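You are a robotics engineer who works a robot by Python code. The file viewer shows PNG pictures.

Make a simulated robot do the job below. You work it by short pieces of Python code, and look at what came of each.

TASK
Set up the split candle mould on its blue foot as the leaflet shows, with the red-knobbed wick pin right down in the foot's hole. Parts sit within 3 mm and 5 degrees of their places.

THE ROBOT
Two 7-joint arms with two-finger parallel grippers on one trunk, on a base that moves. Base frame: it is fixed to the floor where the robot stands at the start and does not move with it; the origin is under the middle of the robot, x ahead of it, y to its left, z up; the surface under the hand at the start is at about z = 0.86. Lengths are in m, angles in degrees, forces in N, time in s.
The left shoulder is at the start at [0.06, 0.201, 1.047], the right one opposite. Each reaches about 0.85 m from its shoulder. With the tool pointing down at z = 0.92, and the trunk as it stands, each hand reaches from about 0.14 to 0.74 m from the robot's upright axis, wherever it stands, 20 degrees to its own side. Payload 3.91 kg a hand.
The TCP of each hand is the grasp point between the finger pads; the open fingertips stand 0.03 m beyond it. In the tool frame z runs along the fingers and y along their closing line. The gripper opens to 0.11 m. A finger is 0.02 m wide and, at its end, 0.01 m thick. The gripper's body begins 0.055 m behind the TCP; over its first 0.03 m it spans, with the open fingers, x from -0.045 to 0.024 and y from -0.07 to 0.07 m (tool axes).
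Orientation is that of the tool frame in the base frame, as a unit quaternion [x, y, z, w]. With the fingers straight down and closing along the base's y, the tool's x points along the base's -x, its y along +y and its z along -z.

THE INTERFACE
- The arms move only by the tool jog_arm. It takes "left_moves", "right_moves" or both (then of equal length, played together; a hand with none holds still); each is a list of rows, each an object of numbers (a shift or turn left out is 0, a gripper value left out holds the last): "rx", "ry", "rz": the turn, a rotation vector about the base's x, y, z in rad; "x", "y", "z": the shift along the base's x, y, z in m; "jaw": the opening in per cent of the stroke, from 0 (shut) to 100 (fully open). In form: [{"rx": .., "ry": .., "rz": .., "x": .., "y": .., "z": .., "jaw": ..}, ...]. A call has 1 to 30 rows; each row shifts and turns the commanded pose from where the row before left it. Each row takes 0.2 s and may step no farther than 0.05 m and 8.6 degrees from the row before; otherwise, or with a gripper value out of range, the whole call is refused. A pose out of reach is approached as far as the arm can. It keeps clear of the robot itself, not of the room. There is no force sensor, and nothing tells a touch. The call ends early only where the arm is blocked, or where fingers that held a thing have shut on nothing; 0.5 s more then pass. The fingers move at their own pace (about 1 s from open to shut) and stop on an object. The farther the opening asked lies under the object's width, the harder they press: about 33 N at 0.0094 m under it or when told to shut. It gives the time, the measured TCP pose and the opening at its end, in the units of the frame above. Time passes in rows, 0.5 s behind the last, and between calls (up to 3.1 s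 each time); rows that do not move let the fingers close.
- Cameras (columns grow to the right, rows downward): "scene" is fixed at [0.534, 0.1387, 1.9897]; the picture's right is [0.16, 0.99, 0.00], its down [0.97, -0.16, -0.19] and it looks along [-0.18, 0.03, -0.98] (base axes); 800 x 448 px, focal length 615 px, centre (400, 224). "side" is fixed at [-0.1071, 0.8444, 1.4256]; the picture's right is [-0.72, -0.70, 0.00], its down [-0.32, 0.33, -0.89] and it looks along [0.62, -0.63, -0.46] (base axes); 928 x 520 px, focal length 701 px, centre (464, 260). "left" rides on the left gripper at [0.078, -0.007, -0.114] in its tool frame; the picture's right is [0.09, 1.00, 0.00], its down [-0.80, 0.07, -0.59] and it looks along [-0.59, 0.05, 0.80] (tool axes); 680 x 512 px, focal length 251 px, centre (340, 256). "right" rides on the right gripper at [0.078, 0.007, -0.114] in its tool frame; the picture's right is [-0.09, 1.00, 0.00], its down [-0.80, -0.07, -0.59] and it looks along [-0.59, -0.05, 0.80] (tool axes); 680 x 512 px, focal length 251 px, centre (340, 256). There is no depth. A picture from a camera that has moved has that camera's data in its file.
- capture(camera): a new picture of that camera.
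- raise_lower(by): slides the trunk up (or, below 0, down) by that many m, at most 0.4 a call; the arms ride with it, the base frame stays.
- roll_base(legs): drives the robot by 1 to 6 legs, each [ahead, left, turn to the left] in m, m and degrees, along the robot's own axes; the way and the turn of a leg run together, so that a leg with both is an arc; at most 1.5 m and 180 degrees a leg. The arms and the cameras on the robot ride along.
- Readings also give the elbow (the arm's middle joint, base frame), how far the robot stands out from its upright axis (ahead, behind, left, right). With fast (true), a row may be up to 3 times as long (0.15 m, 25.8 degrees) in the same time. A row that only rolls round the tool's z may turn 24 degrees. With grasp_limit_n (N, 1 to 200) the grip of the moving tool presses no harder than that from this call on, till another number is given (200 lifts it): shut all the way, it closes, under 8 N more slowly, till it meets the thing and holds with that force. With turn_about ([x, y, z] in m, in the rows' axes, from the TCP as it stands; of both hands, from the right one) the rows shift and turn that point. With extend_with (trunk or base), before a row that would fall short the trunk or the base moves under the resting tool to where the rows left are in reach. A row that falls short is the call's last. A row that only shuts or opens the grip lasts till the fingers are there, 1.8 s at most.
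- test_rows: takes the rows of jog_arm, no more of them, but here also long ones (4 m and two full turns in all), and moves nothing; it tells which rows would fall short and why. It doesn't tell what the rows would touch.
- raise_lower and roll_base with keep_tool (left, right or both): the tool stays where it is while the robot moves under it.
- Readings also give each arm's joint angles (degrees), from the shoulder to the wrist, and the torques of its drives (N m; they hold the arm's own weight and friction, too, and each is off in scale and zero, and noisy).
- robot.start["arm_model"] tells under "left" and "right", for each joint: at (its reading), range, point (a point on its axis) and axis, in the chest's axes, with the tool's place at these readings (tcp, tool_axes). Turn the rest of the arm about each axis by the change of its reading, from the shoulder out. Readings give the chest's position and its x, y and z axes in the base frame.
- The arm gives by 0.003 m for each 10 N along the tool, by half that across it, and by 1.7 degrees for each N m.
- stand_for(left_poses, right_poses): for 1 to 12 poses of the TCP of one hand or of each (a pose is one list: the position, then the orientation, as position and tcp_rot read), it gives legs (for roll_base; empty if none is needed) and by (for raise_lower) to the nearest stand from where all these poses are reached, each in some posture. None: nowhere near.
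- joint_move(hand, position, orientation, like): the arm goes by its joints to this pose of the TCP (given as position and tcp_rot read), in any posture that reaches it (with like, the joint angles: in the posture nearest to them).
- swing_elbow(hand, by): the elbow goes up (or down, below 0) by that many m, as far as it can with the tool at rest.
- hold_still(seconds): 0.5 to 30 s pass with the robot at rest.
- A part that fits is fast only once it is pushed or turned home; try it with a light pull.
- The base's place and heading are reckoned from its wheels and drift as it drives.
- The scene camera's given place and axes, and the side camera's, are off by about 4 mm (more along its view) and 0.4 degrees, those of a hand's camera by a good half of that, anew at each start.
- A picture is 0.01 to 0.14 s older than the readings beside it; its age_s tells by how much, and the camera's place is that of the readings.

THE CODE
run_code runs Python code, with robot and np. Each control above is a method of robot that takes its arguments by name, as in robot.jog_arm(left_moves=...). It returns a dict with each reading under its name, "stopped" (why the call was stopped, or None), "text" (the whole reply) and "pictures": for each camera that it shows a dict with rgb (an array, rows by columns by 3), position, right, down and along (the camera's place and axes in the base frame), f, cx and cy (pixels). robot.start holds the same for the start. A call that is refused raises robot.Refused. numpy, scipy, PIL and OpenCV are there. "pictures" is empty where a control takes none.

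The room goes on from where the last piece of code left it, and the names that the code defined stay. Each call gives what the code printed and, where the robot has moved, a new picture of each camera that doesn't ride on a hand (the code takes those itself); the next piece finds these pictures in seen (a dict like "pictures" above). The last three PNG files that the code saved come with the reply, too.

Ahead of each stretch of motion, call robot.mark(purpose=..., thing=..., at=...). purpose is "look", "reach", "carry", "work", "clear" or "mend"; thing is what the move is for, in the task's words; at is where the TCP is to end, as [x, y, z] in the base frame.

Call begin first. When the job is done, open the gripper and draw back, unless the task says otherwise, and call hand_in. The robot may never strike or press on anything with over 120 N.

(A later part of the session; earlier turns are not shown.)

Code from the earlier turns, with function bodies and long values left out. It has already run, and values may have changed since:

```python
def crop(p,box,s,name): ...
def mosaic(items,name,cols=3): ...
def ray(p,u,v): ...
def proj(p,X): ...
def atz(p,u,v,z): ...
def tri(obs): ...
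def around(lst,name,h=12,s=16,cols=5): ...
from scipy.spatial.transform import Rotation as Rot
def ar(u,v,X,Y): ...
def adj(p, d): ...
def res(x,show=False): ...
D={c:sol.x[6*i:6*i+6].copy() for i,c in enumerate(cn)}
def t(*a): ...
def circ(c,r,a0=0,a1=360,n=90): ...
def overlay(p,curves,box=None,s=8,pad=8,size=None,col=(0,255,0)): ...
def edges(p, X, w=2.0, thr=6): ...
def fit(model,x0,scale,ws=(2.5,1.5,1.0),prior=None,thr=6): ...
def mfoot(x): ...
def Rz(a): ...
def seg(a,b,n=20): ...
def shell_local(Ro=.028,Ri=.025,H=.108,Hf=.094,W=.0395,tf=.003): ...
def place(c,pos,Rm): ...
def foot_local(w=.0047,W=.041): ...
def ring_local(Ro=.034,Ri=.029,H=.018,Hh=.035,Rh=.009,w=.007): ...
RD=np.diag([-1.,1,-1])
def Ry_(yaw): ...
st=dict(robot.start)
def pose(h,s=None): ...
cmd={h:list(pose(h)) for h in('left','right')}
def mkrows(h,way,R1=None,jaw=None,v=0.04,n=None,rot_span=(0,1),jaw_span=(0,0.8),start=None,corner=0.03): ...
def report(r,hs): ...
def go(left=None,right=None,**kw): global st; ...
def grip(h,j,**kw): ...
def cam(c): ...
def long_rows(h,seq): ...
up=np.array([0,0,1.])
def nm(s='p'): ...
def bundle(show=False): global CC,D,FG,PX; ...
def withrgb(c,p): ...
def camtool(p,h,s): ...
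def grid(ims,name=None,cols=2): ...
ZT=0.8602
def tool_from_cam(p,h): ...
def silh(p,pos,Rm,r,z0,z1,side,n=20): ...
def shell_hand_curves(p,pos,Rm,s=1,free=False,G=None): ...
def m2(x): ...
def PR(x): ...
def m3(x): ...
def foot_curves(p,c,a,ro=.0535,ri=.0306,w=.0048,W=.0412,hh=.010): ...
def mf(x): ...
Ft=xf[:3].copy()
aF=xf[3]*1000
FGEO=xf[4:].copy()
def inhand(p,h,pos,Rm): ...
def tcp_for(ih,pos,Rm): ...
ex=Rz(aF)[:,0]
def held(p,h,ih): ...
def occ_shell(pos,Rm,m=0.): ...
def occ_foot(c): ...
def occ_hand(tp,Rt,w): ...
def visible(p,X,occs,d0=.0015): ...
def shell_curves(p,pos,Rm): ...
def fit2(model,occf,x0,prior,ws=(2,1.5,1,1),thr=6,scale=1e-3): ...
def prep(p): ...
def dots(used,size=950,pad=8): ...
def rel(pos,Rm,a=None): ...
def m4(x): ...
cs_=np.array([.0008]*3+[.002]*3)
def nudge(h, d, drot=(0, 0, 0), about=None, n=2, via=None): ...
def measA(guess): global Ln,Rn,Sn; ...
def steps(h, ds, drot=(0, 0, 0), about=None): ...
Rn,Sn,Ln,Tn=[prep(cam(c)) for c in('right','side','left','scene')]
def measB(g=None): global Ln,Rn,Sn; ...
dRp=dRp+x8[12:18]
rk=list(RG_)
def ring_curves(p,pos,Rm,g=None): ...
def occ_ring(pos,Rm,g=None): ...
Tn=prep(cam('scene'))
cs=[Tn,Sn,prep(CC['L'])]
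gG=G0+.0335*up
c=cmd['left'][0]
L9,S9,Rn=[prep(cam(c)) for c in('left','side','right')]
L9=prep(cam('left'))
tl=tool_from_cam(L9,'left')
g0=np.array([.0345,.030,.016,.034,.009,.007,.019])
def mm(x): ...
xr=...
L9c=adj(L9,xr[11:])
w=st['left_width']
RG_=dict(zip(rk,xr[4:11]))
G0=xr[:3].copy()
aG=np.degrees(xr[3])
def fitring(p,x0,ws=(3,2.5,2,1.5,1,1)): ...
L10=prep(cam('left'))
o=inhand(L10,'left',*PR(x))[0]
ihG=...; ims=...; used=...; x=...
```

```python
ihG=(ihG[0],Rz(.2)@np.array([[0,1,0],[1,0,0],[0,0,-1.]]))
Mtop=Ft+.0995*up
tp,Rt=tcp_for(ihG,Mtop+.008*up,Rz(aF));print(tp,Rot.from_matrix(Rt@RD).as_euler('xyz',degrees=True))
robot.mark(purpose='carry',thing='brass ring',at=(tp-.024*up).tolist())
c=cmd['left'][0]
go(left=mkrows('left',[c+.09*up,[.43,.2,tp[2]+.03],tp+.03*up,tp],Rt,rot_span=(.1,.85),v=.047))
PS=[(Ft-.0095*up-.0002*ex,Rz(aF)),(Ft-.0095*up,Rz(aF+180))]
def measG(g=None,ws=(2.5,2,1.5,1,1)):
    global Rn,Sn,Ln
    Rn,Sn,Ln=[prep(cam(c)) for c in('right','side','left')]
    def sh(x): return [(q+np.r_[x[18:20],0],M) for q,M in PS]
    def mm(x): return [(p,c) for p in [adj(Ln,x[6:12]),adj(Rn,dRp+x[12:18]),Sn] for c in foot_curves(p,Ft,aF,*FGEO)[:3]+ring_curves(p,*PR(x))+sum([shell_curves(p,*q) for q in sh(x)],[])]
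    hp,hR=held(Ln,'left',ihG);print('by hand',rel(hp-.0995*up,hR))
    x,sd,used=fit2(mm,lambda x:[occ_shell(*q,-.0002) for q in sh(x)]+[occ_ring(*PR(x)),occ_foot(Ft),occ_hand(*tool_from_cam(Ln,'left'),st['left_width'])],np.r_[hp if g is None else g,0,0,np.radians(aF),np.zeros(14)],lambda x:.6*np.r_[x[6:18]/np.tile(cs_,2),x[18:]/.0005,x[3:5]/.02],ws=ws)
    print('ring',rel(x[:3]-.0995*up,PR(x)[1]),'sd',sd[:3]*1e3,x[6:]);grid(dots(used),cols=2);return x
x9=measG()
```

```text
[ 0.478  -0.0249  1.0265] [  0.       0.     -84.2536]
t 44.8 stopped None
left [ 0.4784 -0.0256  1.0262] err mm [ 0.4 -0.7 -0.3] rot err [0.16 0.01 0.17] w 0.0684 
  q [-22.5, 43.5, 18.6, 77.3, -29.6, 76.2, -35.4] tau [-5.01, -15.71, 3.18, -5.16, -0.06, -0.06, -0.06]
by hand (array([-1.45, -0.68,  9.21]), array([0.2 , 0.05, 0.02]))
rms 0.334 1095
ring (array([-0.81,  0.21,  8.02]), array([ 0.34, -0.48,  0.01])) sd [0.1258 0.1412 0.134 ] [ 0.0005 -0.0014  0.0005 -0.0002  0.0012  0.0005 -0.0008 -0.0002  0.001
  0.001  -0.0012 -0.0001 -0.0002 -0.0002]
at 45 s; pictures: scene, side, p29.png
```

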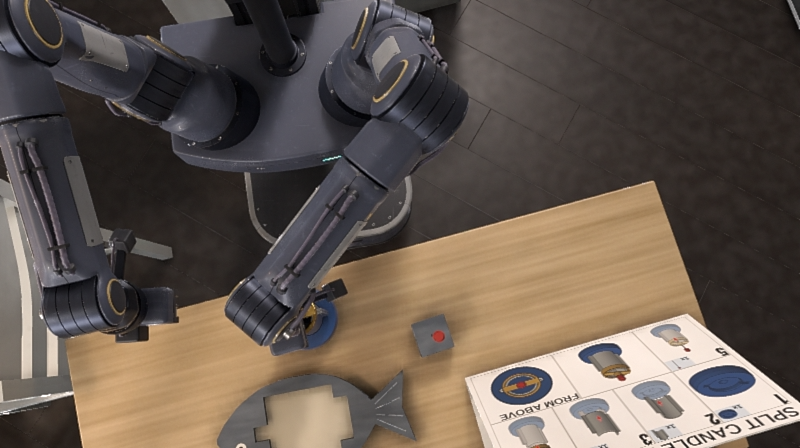

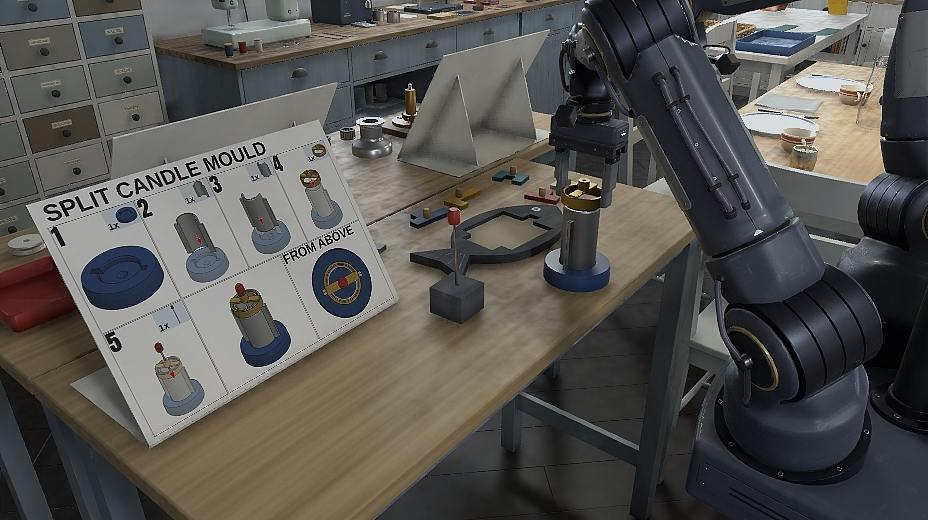

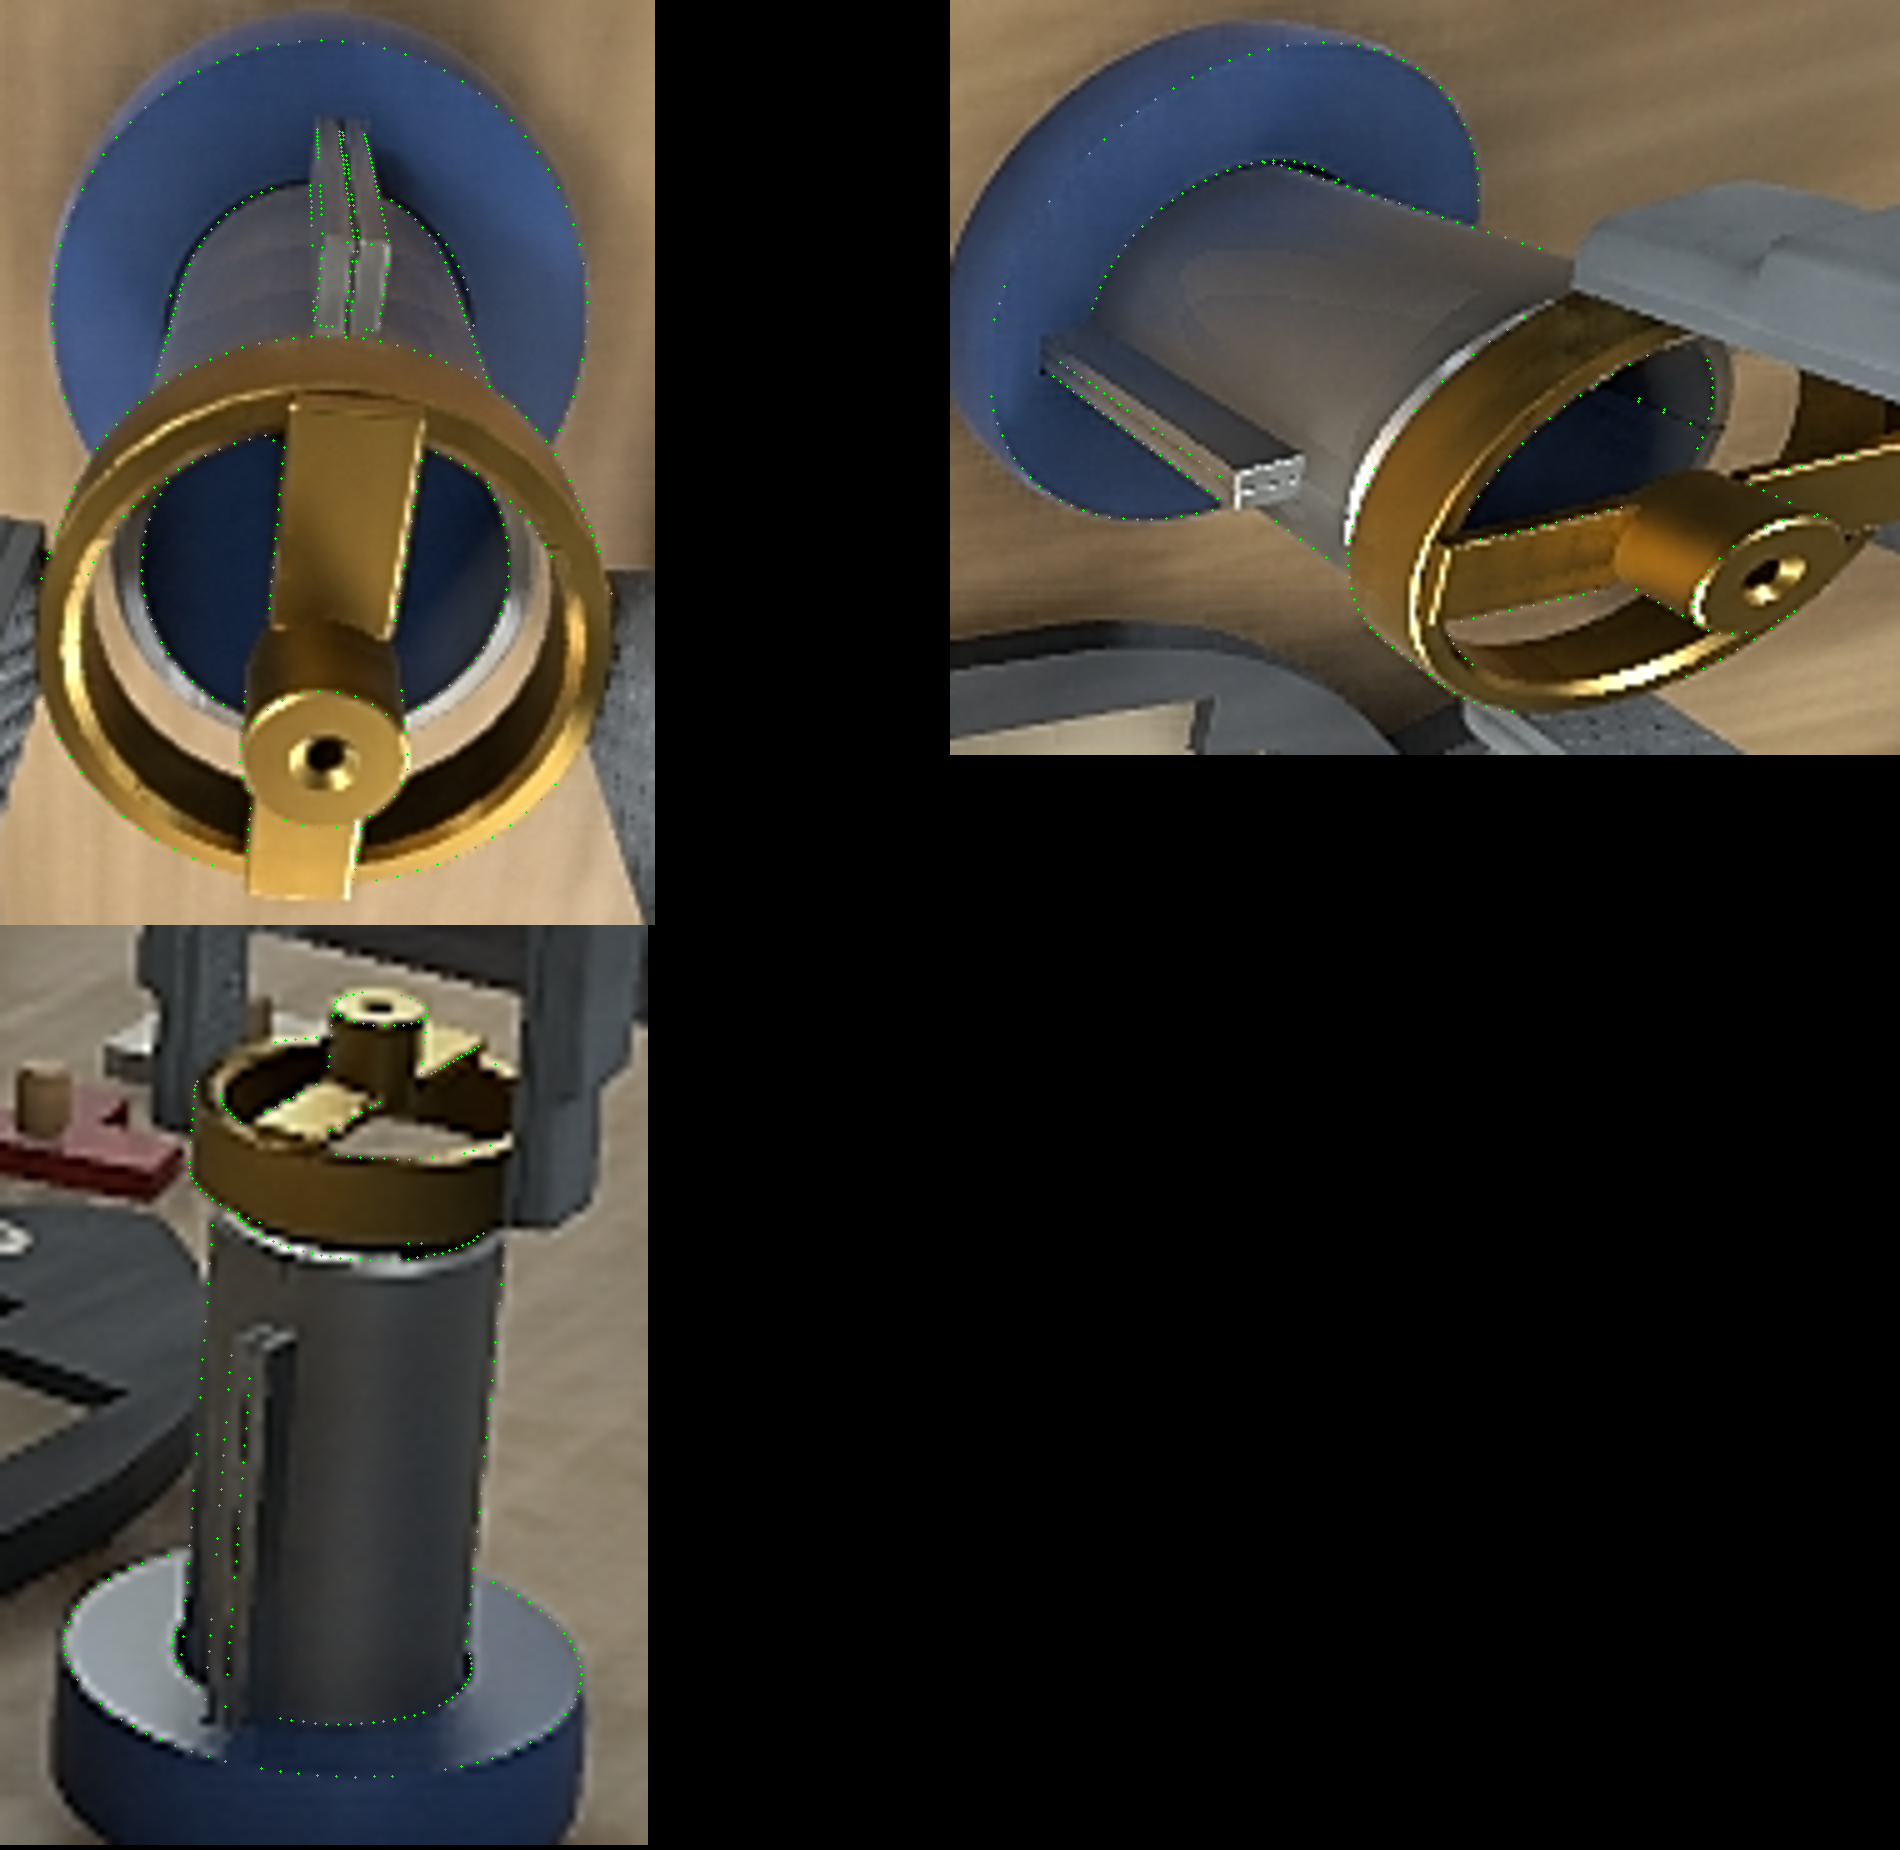

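```python
dRp=dRp+x9[12:18]
steps('left',[[.7,-.4,-3.5],[0,0,-3.5],[0,0,-2],[0,0,-2],[0,0,-2]])
x9=measG(Mtop-.005*up)
```

```text
t 46.1 stopped None
left [ 0.4765 -0.0259  1.0138] err mm [-2.2 -0.7  0.3] rot err [0.24 0.09 0.17] w 0.0684 
  q [-22.2, 44.2, 18.3, 78.5, -30.0, 74.3, -35.0] tau [-5.44, -15.19, 3.42, -5.67, 0.0, 0.0, 0.0]
by hand (array([-1.49, -0.04, -4.3 ]), array([0.29, 0.03, 0.08]))
rms 0.331 1051
ring (array([-0.76,  0.27, -4.73]), array([ 0.46, -0.4 , -0.07])) sd [0.1222 0.1366 0.1306] [ 0.0007 -0.0005  0.0004 -0.0003  0.      0.0006 -0.0001  0.0001  0.0003
  0.0005  0.0006  0.0001 -0.0001 -0.0003]
at 46 s; pictures: scene, side, p30.png
```

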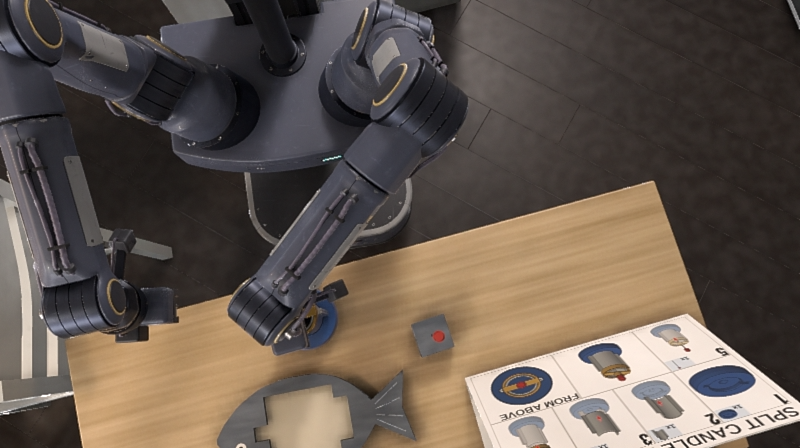

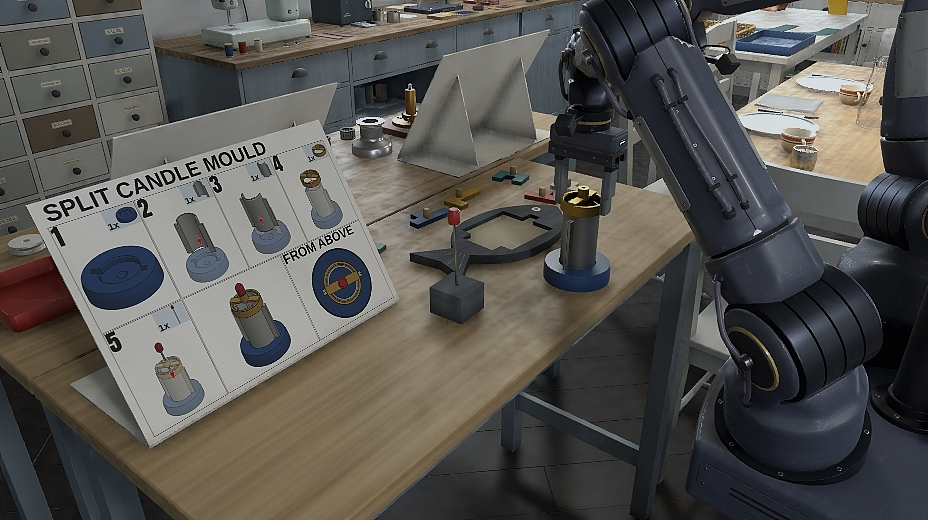

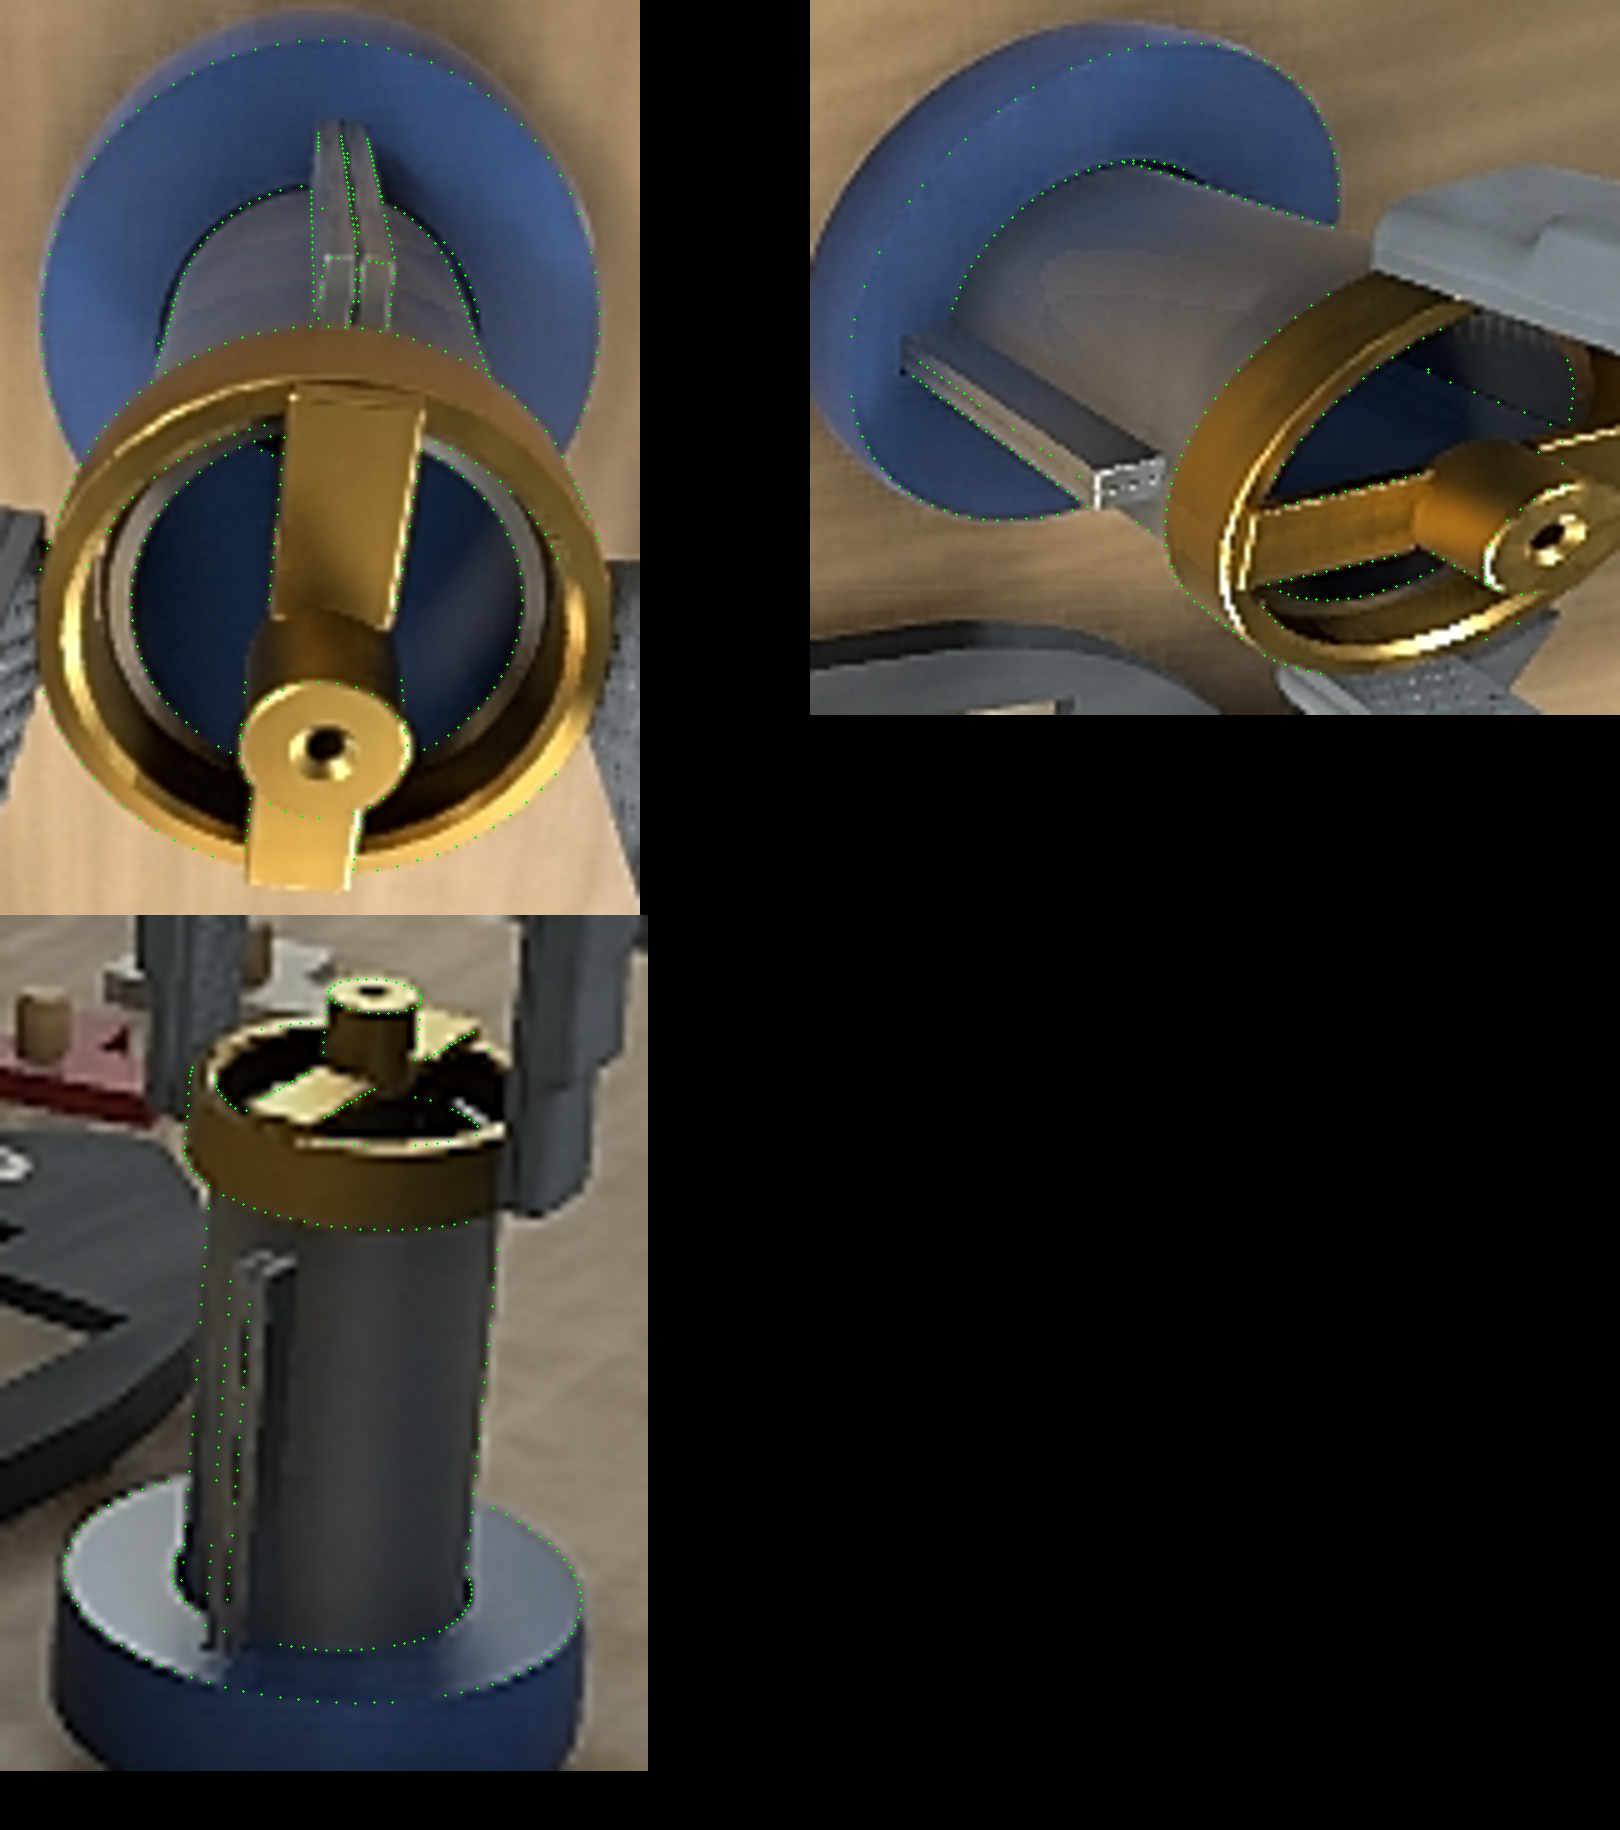

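```python
steps('left',[[.5,-.3,-3.5],[0,0,-3.5],[0,0,-2.5],[0,0,-2]])
x9=measG(Mtop-.0148*up,ws=(3,2.5,2,1.5,1,1))
```

```text
t 47.2 stopped None
left [ 0.4782 -0.0258  1.0036] err mm [-1.  -0.3  1.6] rot err [ 0.08 -0.08  0.17] w 0.0684 
  q [-21.9, 44.8, 18.0, 79.4, -30.4, 72.7, -34.8] tau [-5.74, -13.89, 3.16, -3.86, 0.18, 0.09, 0.05]
by hand (array([ -1.25,  -1.23, -15.27]), array([0.19, 0.03, 0.03]))
rms 0.323 1073
ring (array([  0.08,   0.48, -15.06]), array([ 0.37, -0.44, -0.12])) sd [0.1164 0.1315 0.1163] [ 0.0013 -0.001  -0.001   0.0005  0.001  -0.0004 -0.0002  0.      0.0001
  0.0001  0.0006  0.0001 -0.     -0.0002]
at 47 s; pictures: scene, side, p31.png
```

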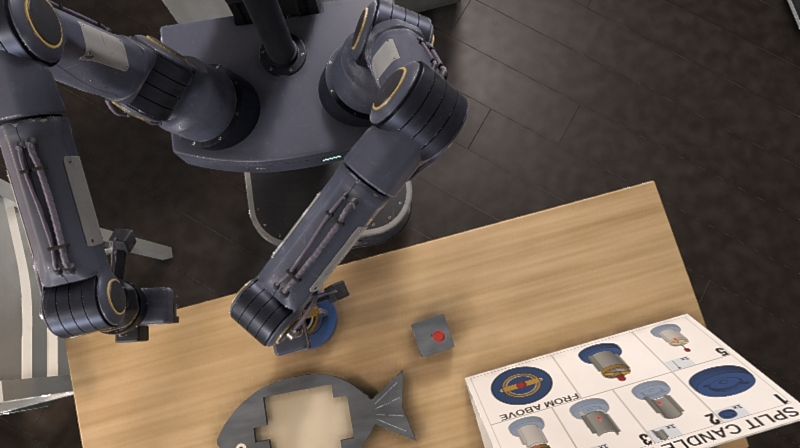

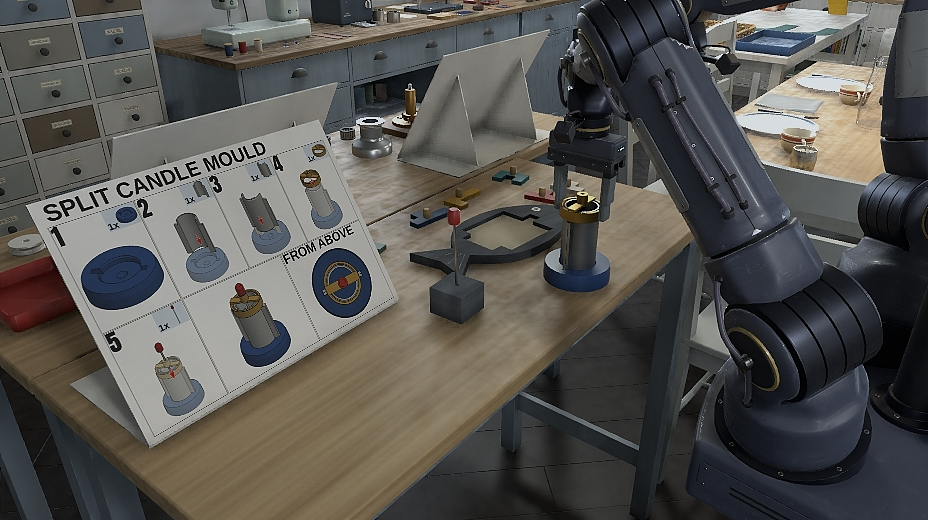

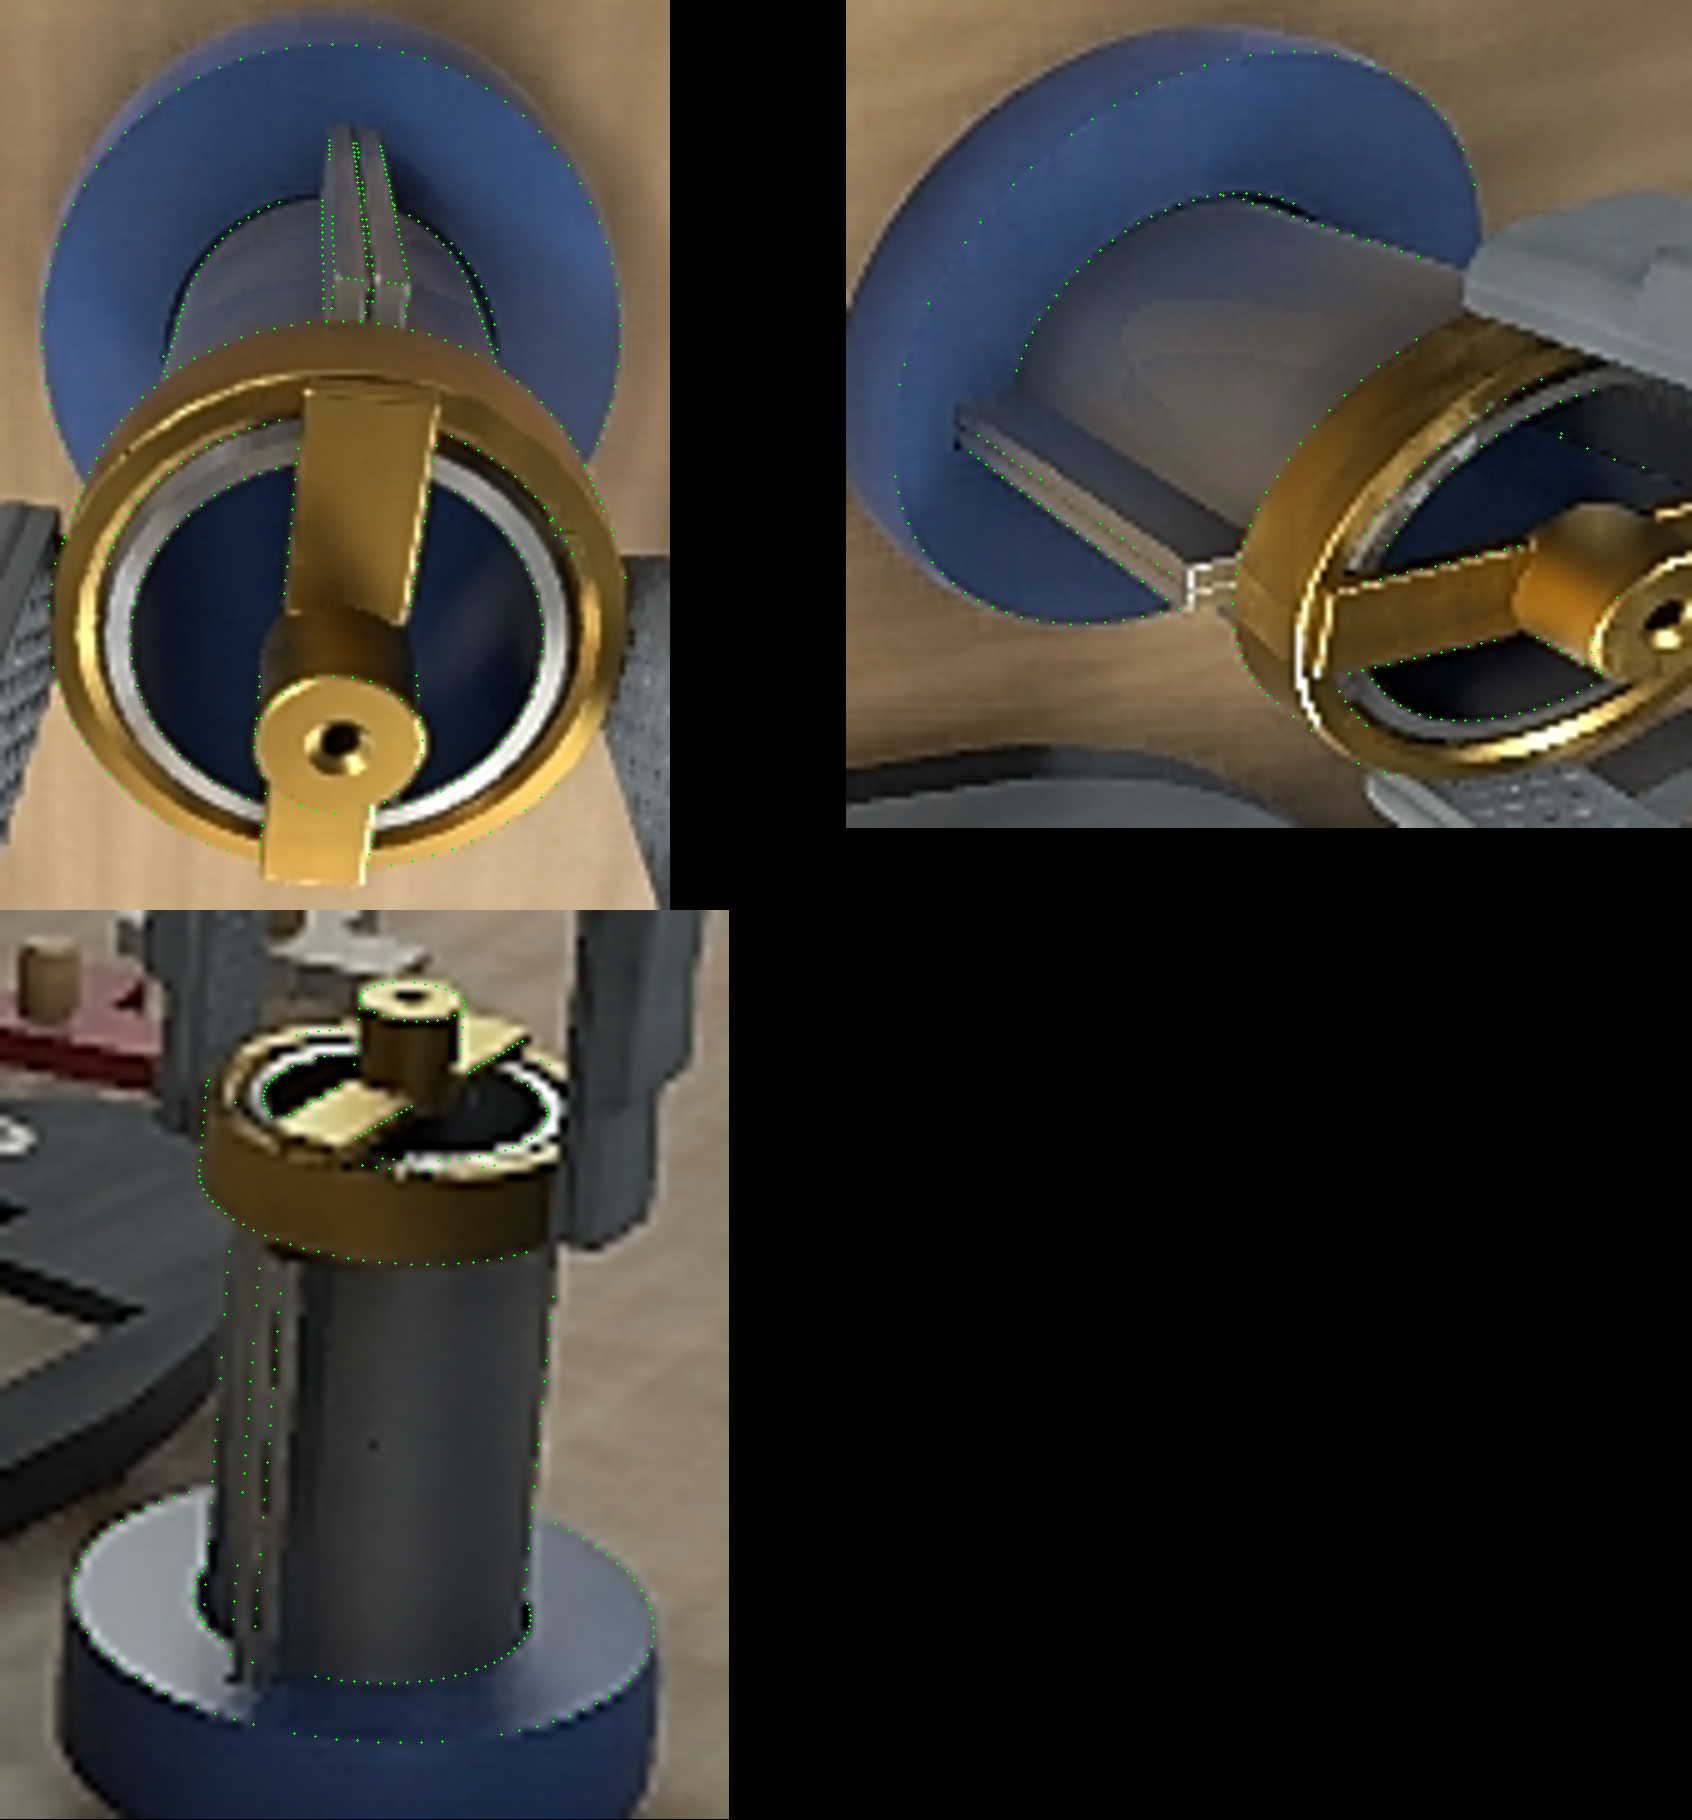

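```python
K0=PX['knob'].copy()
robot.mark(purpose='clear',thing='brass ring',at=(cmd['left'][0]+.05*up).tolist())
grip('left',80)
go(left=mkrows('left',[cmd['left'][0]+.05*up],n=2))
robot.mark(purpose='reach',thing='red-knobbed wick pin',at=(K0+.012*up).tolist())
c=cmd['left'][0]
go(left=mkrows('left',[c+[.005,.02,.03],K0+[-.004,-.012,.065],K0+.045*up],Ry_(aF-90),jaw=36,jaw_span=(.2,1)))
L12,S12,R12,T12=[prep(cam(c)) for c in('left','side','right','scene')]
Hb=np.mean([PX[k] for k in('bA','bB','bC','bD')],0);print(Hb,K0,tool_from_cam(L12,'left')[0]-cmd['left'][0])
m=[seg(Hb,K0),circ(K0,.009),circ(K0-.02*up,.009),np.array([PX[k] for k in('bA','bB','bC','bD','bA')])]
grid([overlay(L12,m,size=950,pad=20),overlay(S12,m,size=950,pad=20)]);crop(R12,(430,80,660,260),5,nm())
```

```text
t 48.0 stopped None
left [ 0.477  -0.025   1.0021] err mm [-2.2  0.5  0.1] rot err [-0.25  0.07  0.25] w 0.0871 
  q [-21.6, 44.8, 18.1, 79.7, -30.2, 72.2, -34.9] tau [-4.99, -15.06, 3.33, -4.57, 0.07, -0.04, -0.02]
t 49.0 stopped None
left [ 0.4781 -0.0241  1.0521] err mm [-1.1  1.4  0.1] rot err [-0.25  0.07  0.25] w 0.0871 
  q [-23.0, 42.1, 19.1, 74.6, -28.5, 79.7, -36.5] tau [-5.24, -13.97, 3.08, -4.85, -0.04, -0.07, 0.03]
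t 51.8 stopped None
left [0.5433 0.1957 1.0731] err mm [-2.5  1.2  0.7] rot err [ 0.    0.   -0.03] w 0.0398 
  q [0.4, 33.8, 17.4, 69.6, -29.1, 83.9, -65.2] tau [-5.69, -13.84, 3.29, -4.83, -0.02, 0.0, 0.02]
[0.5436 0.1913 0.9043] [0.5458 0.1945 1.0274] [-0.0018  0.0011 -0.0009]
at 52 s; pictures: scene, side, p32.png, p33.png
```

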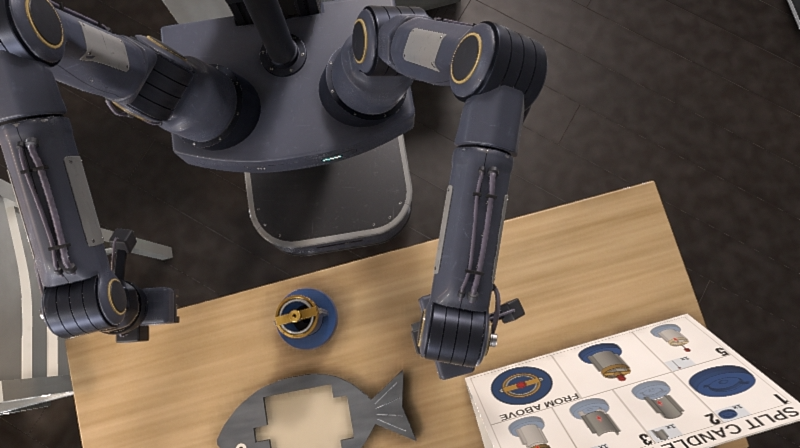

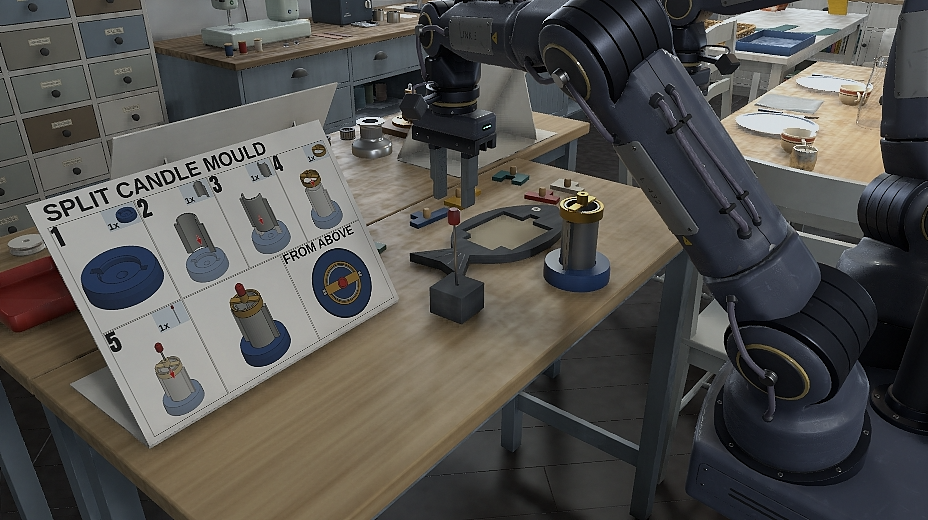

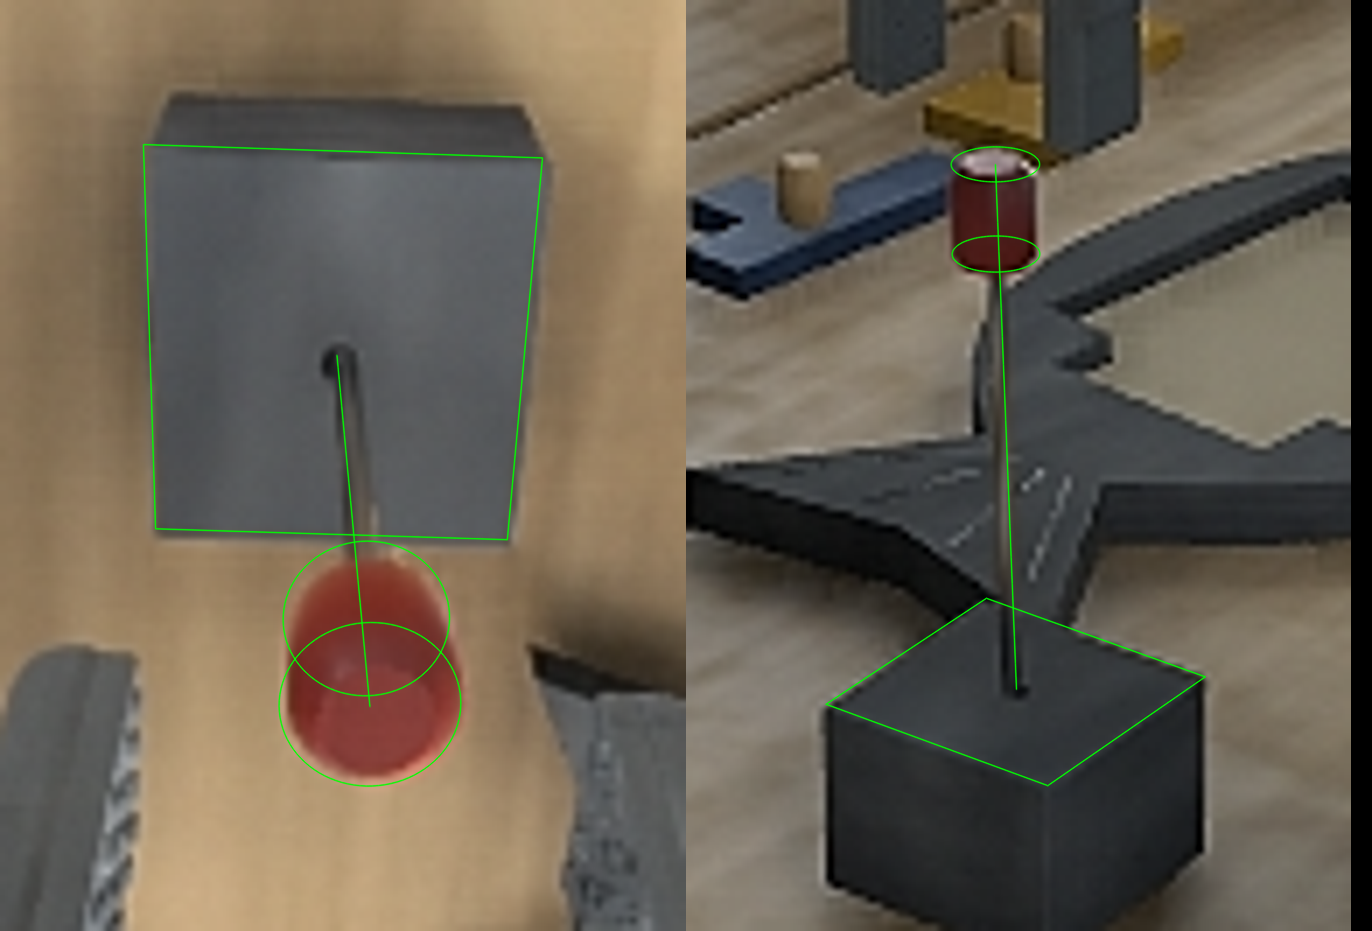

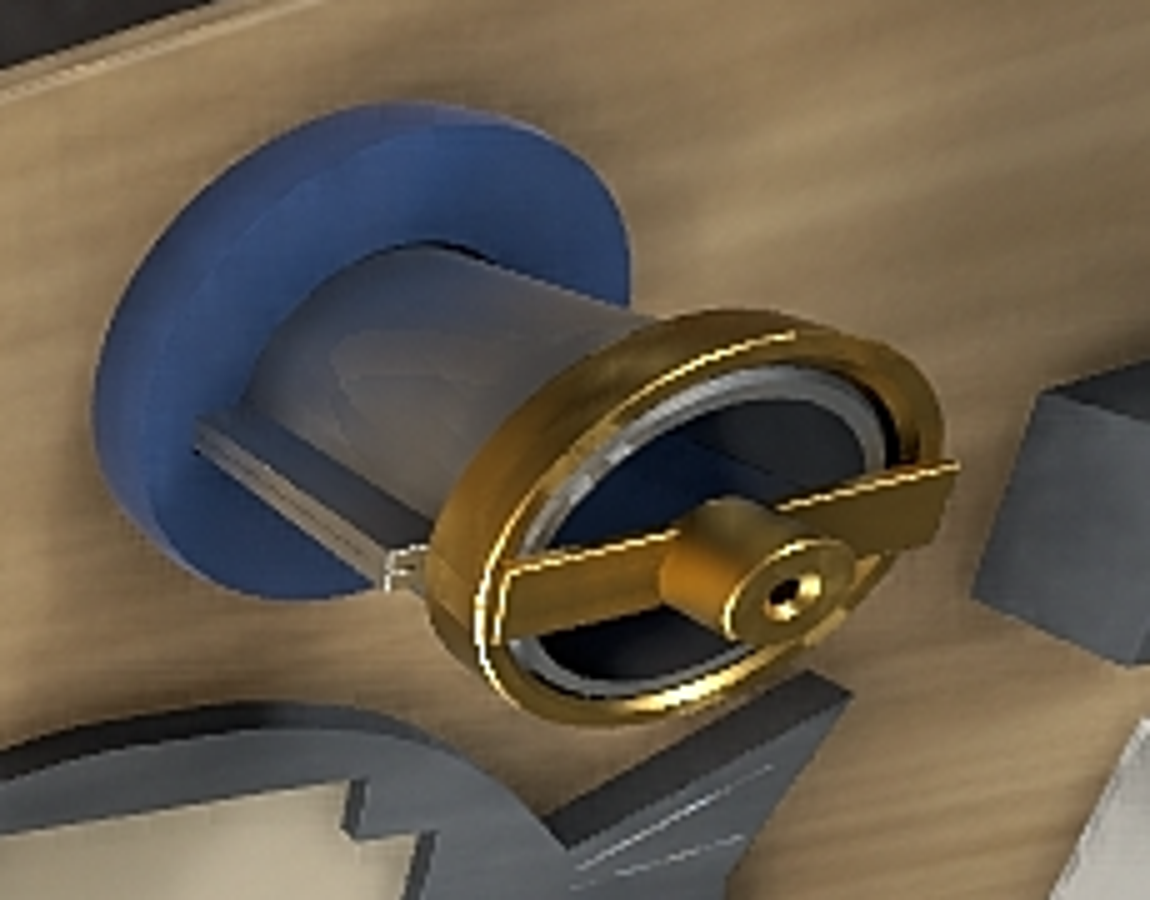

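```python
ax=np.array([.0016,.0024,.123]);ax/=np.linalg.norm(ax)
Rtilt=Rot.from_rotvec(np.cross(up,ax)).as_matrix()
cmd['left'][0]=cmd['left'][0]+[-.002,.0011,-.0002]
go(left=mkrows('left',[K0+[.0006,.0001,0]+.0113*ax],Rtilt@Ry_(aF-90),v=.018))
L13,S13=[prep(cam(c)) for c in('left','side')];tl=tool_from_cam(L13,'left')
print(tl[0]-cmd['left'][0])
def tcirc(tl,z,r): return circ([0,0,z],r)@tl[1].T+tl[0]
m=[tcirc(tl,.0113,.006),tcirc(tl,.0138,.0085),tcirc(tl,.03,.0085),seg(tl[0],tl[0]+tl[1][:,2]*.135)]
grid([overlay(L13,m,size=950,pad=40),overlay(S13,m,size=950,pad=20)])
```

```text
t 52.8 stopped None
left [0.5457 0.1952 1.0384] err mm [-0.8  0.4 -0.3] rot err [ 0.11  0.02 -0.19] w 0.0398 
  q [1.9, 35.7, 17.1, 72.4, -28.8, 79.7, -65.1] tau [-5.9, -14.96, 3.25, -4.73, 0.11, -0.05, 0.03]
[-0.0014 -0.0006  0.001 ]
at 53 s; pictures: scene, side, p34.png
```

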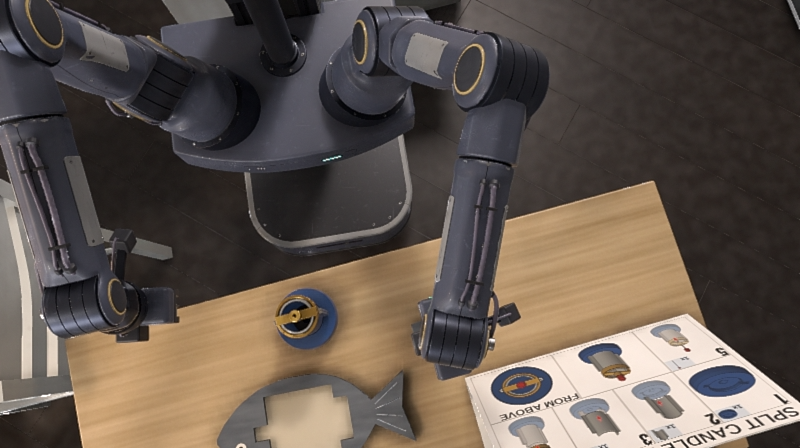

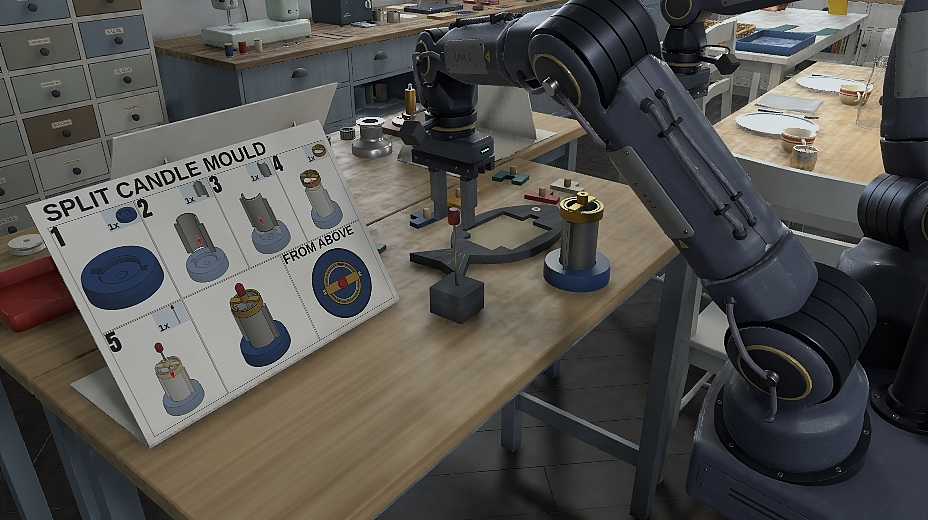

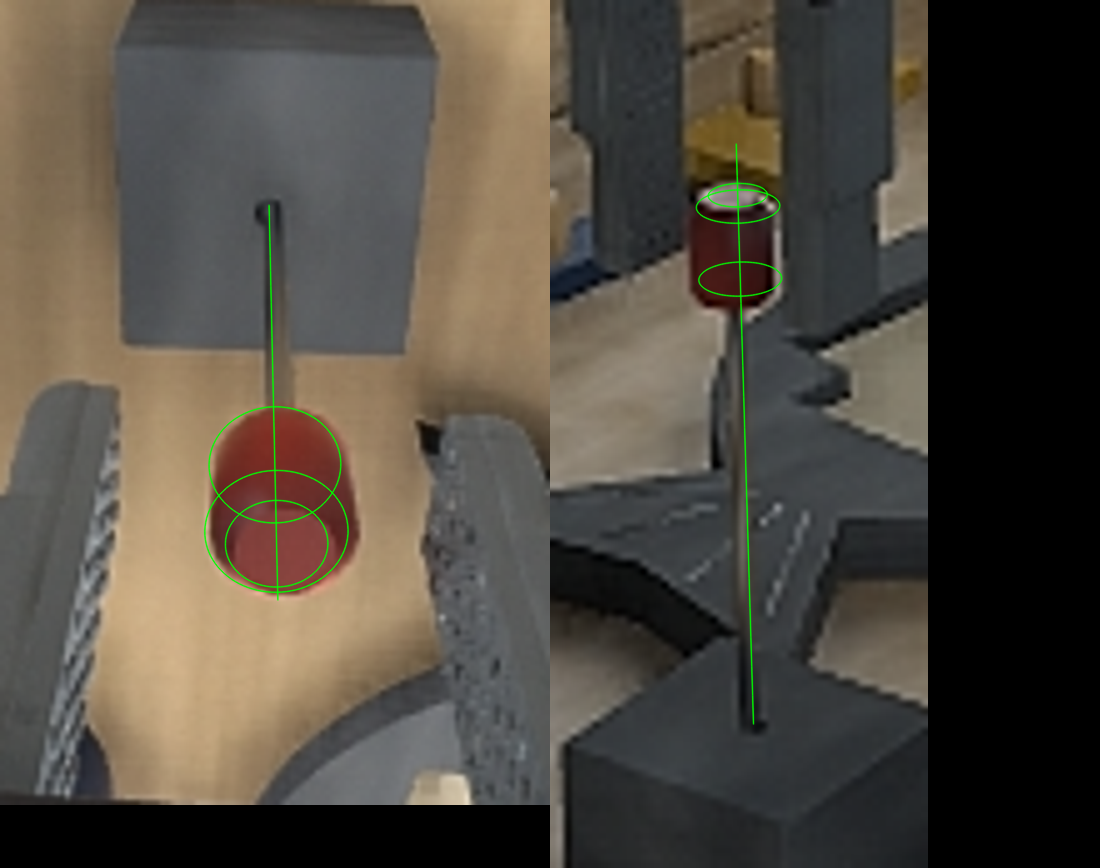

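```python
grip('left',0,grasp_limit_n=20)
L14=prep(cam('left'))
HUB=x9[:3]+RG_['Hh']*up;print(HUB)
if .013<st['left_width']<.02:
    c=cmd['left'][0];tp=np.r_[HUB[:2],1.192]
    mv=mkrows('left',[c+.175*ax,tp+.022*up,tp],Ry_(aF-90),rot_span=(.25,.8),v=.04)
    tx=robot.test_rows(left_moves=mv[0])['text'];print(tx)
    if 'every row' in tx:
        robot.mark(purpose='carry',thing='red-knobbed wick pin',at=[*map(float,HUB[:2]),1.04])
        go(left=mv)
L15,S15,R15=[prep(cam(c)) for c in('left','side','right')];tl=tool_from_cam(L15,'left');R15=adj(R15,dRp)
print(tl[0]-cmd['left'][0])
m=[seg(tl[0]+tl[1][:,2]*.03,tl[0]+tl[1][:,2]*.176),circ(HUB,.009),circ(HUB,.0037)]
grid([overlay(L15,m,size=900,pad=30),overlay(S15,m,size=900,pad=20),overlay(R15,m,box=(560,160,680,260),s=7)],cols=3)
mosaic([(L14,(310,110,390,250),7),(L15,(310,110,390,250),7)],nm(),2)
```

```text
t 54.2 stopped None
left [0.5461 0.1943 1.0392] err mm [-0.4 -0.5  0.5] rot err [ 0.26  0.19 -0.2 ] w 0.0168 
  q [1.7, 35.9, 17.0, 72.1, -28.8, 80.1, -65.0] tau [-5.89, -13.16, 2.88, -4.58, 0.19, 0.11, 0.04]
[ 0.4783 -0.0244  1.0066]
every row is in reach
t 58.2 stopped None
left [ 0.479  -0.0255  1.1914] err mm [ 0.7 -1.1 -0.6] rot err [-0.09  0.24 -0.19] w 0.0168 
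  q [-30.3, 41.8, 19.1, 49.8, -26.9, 104.0, -41.6] tau [-4.63, -14.28, 2.68, -4.83, 0.1, -0.08, 0.0]
[ 0.0001 -0.0033  0.0002]
at 58 s; pictures: scene, side, p35.png, p36.png
```

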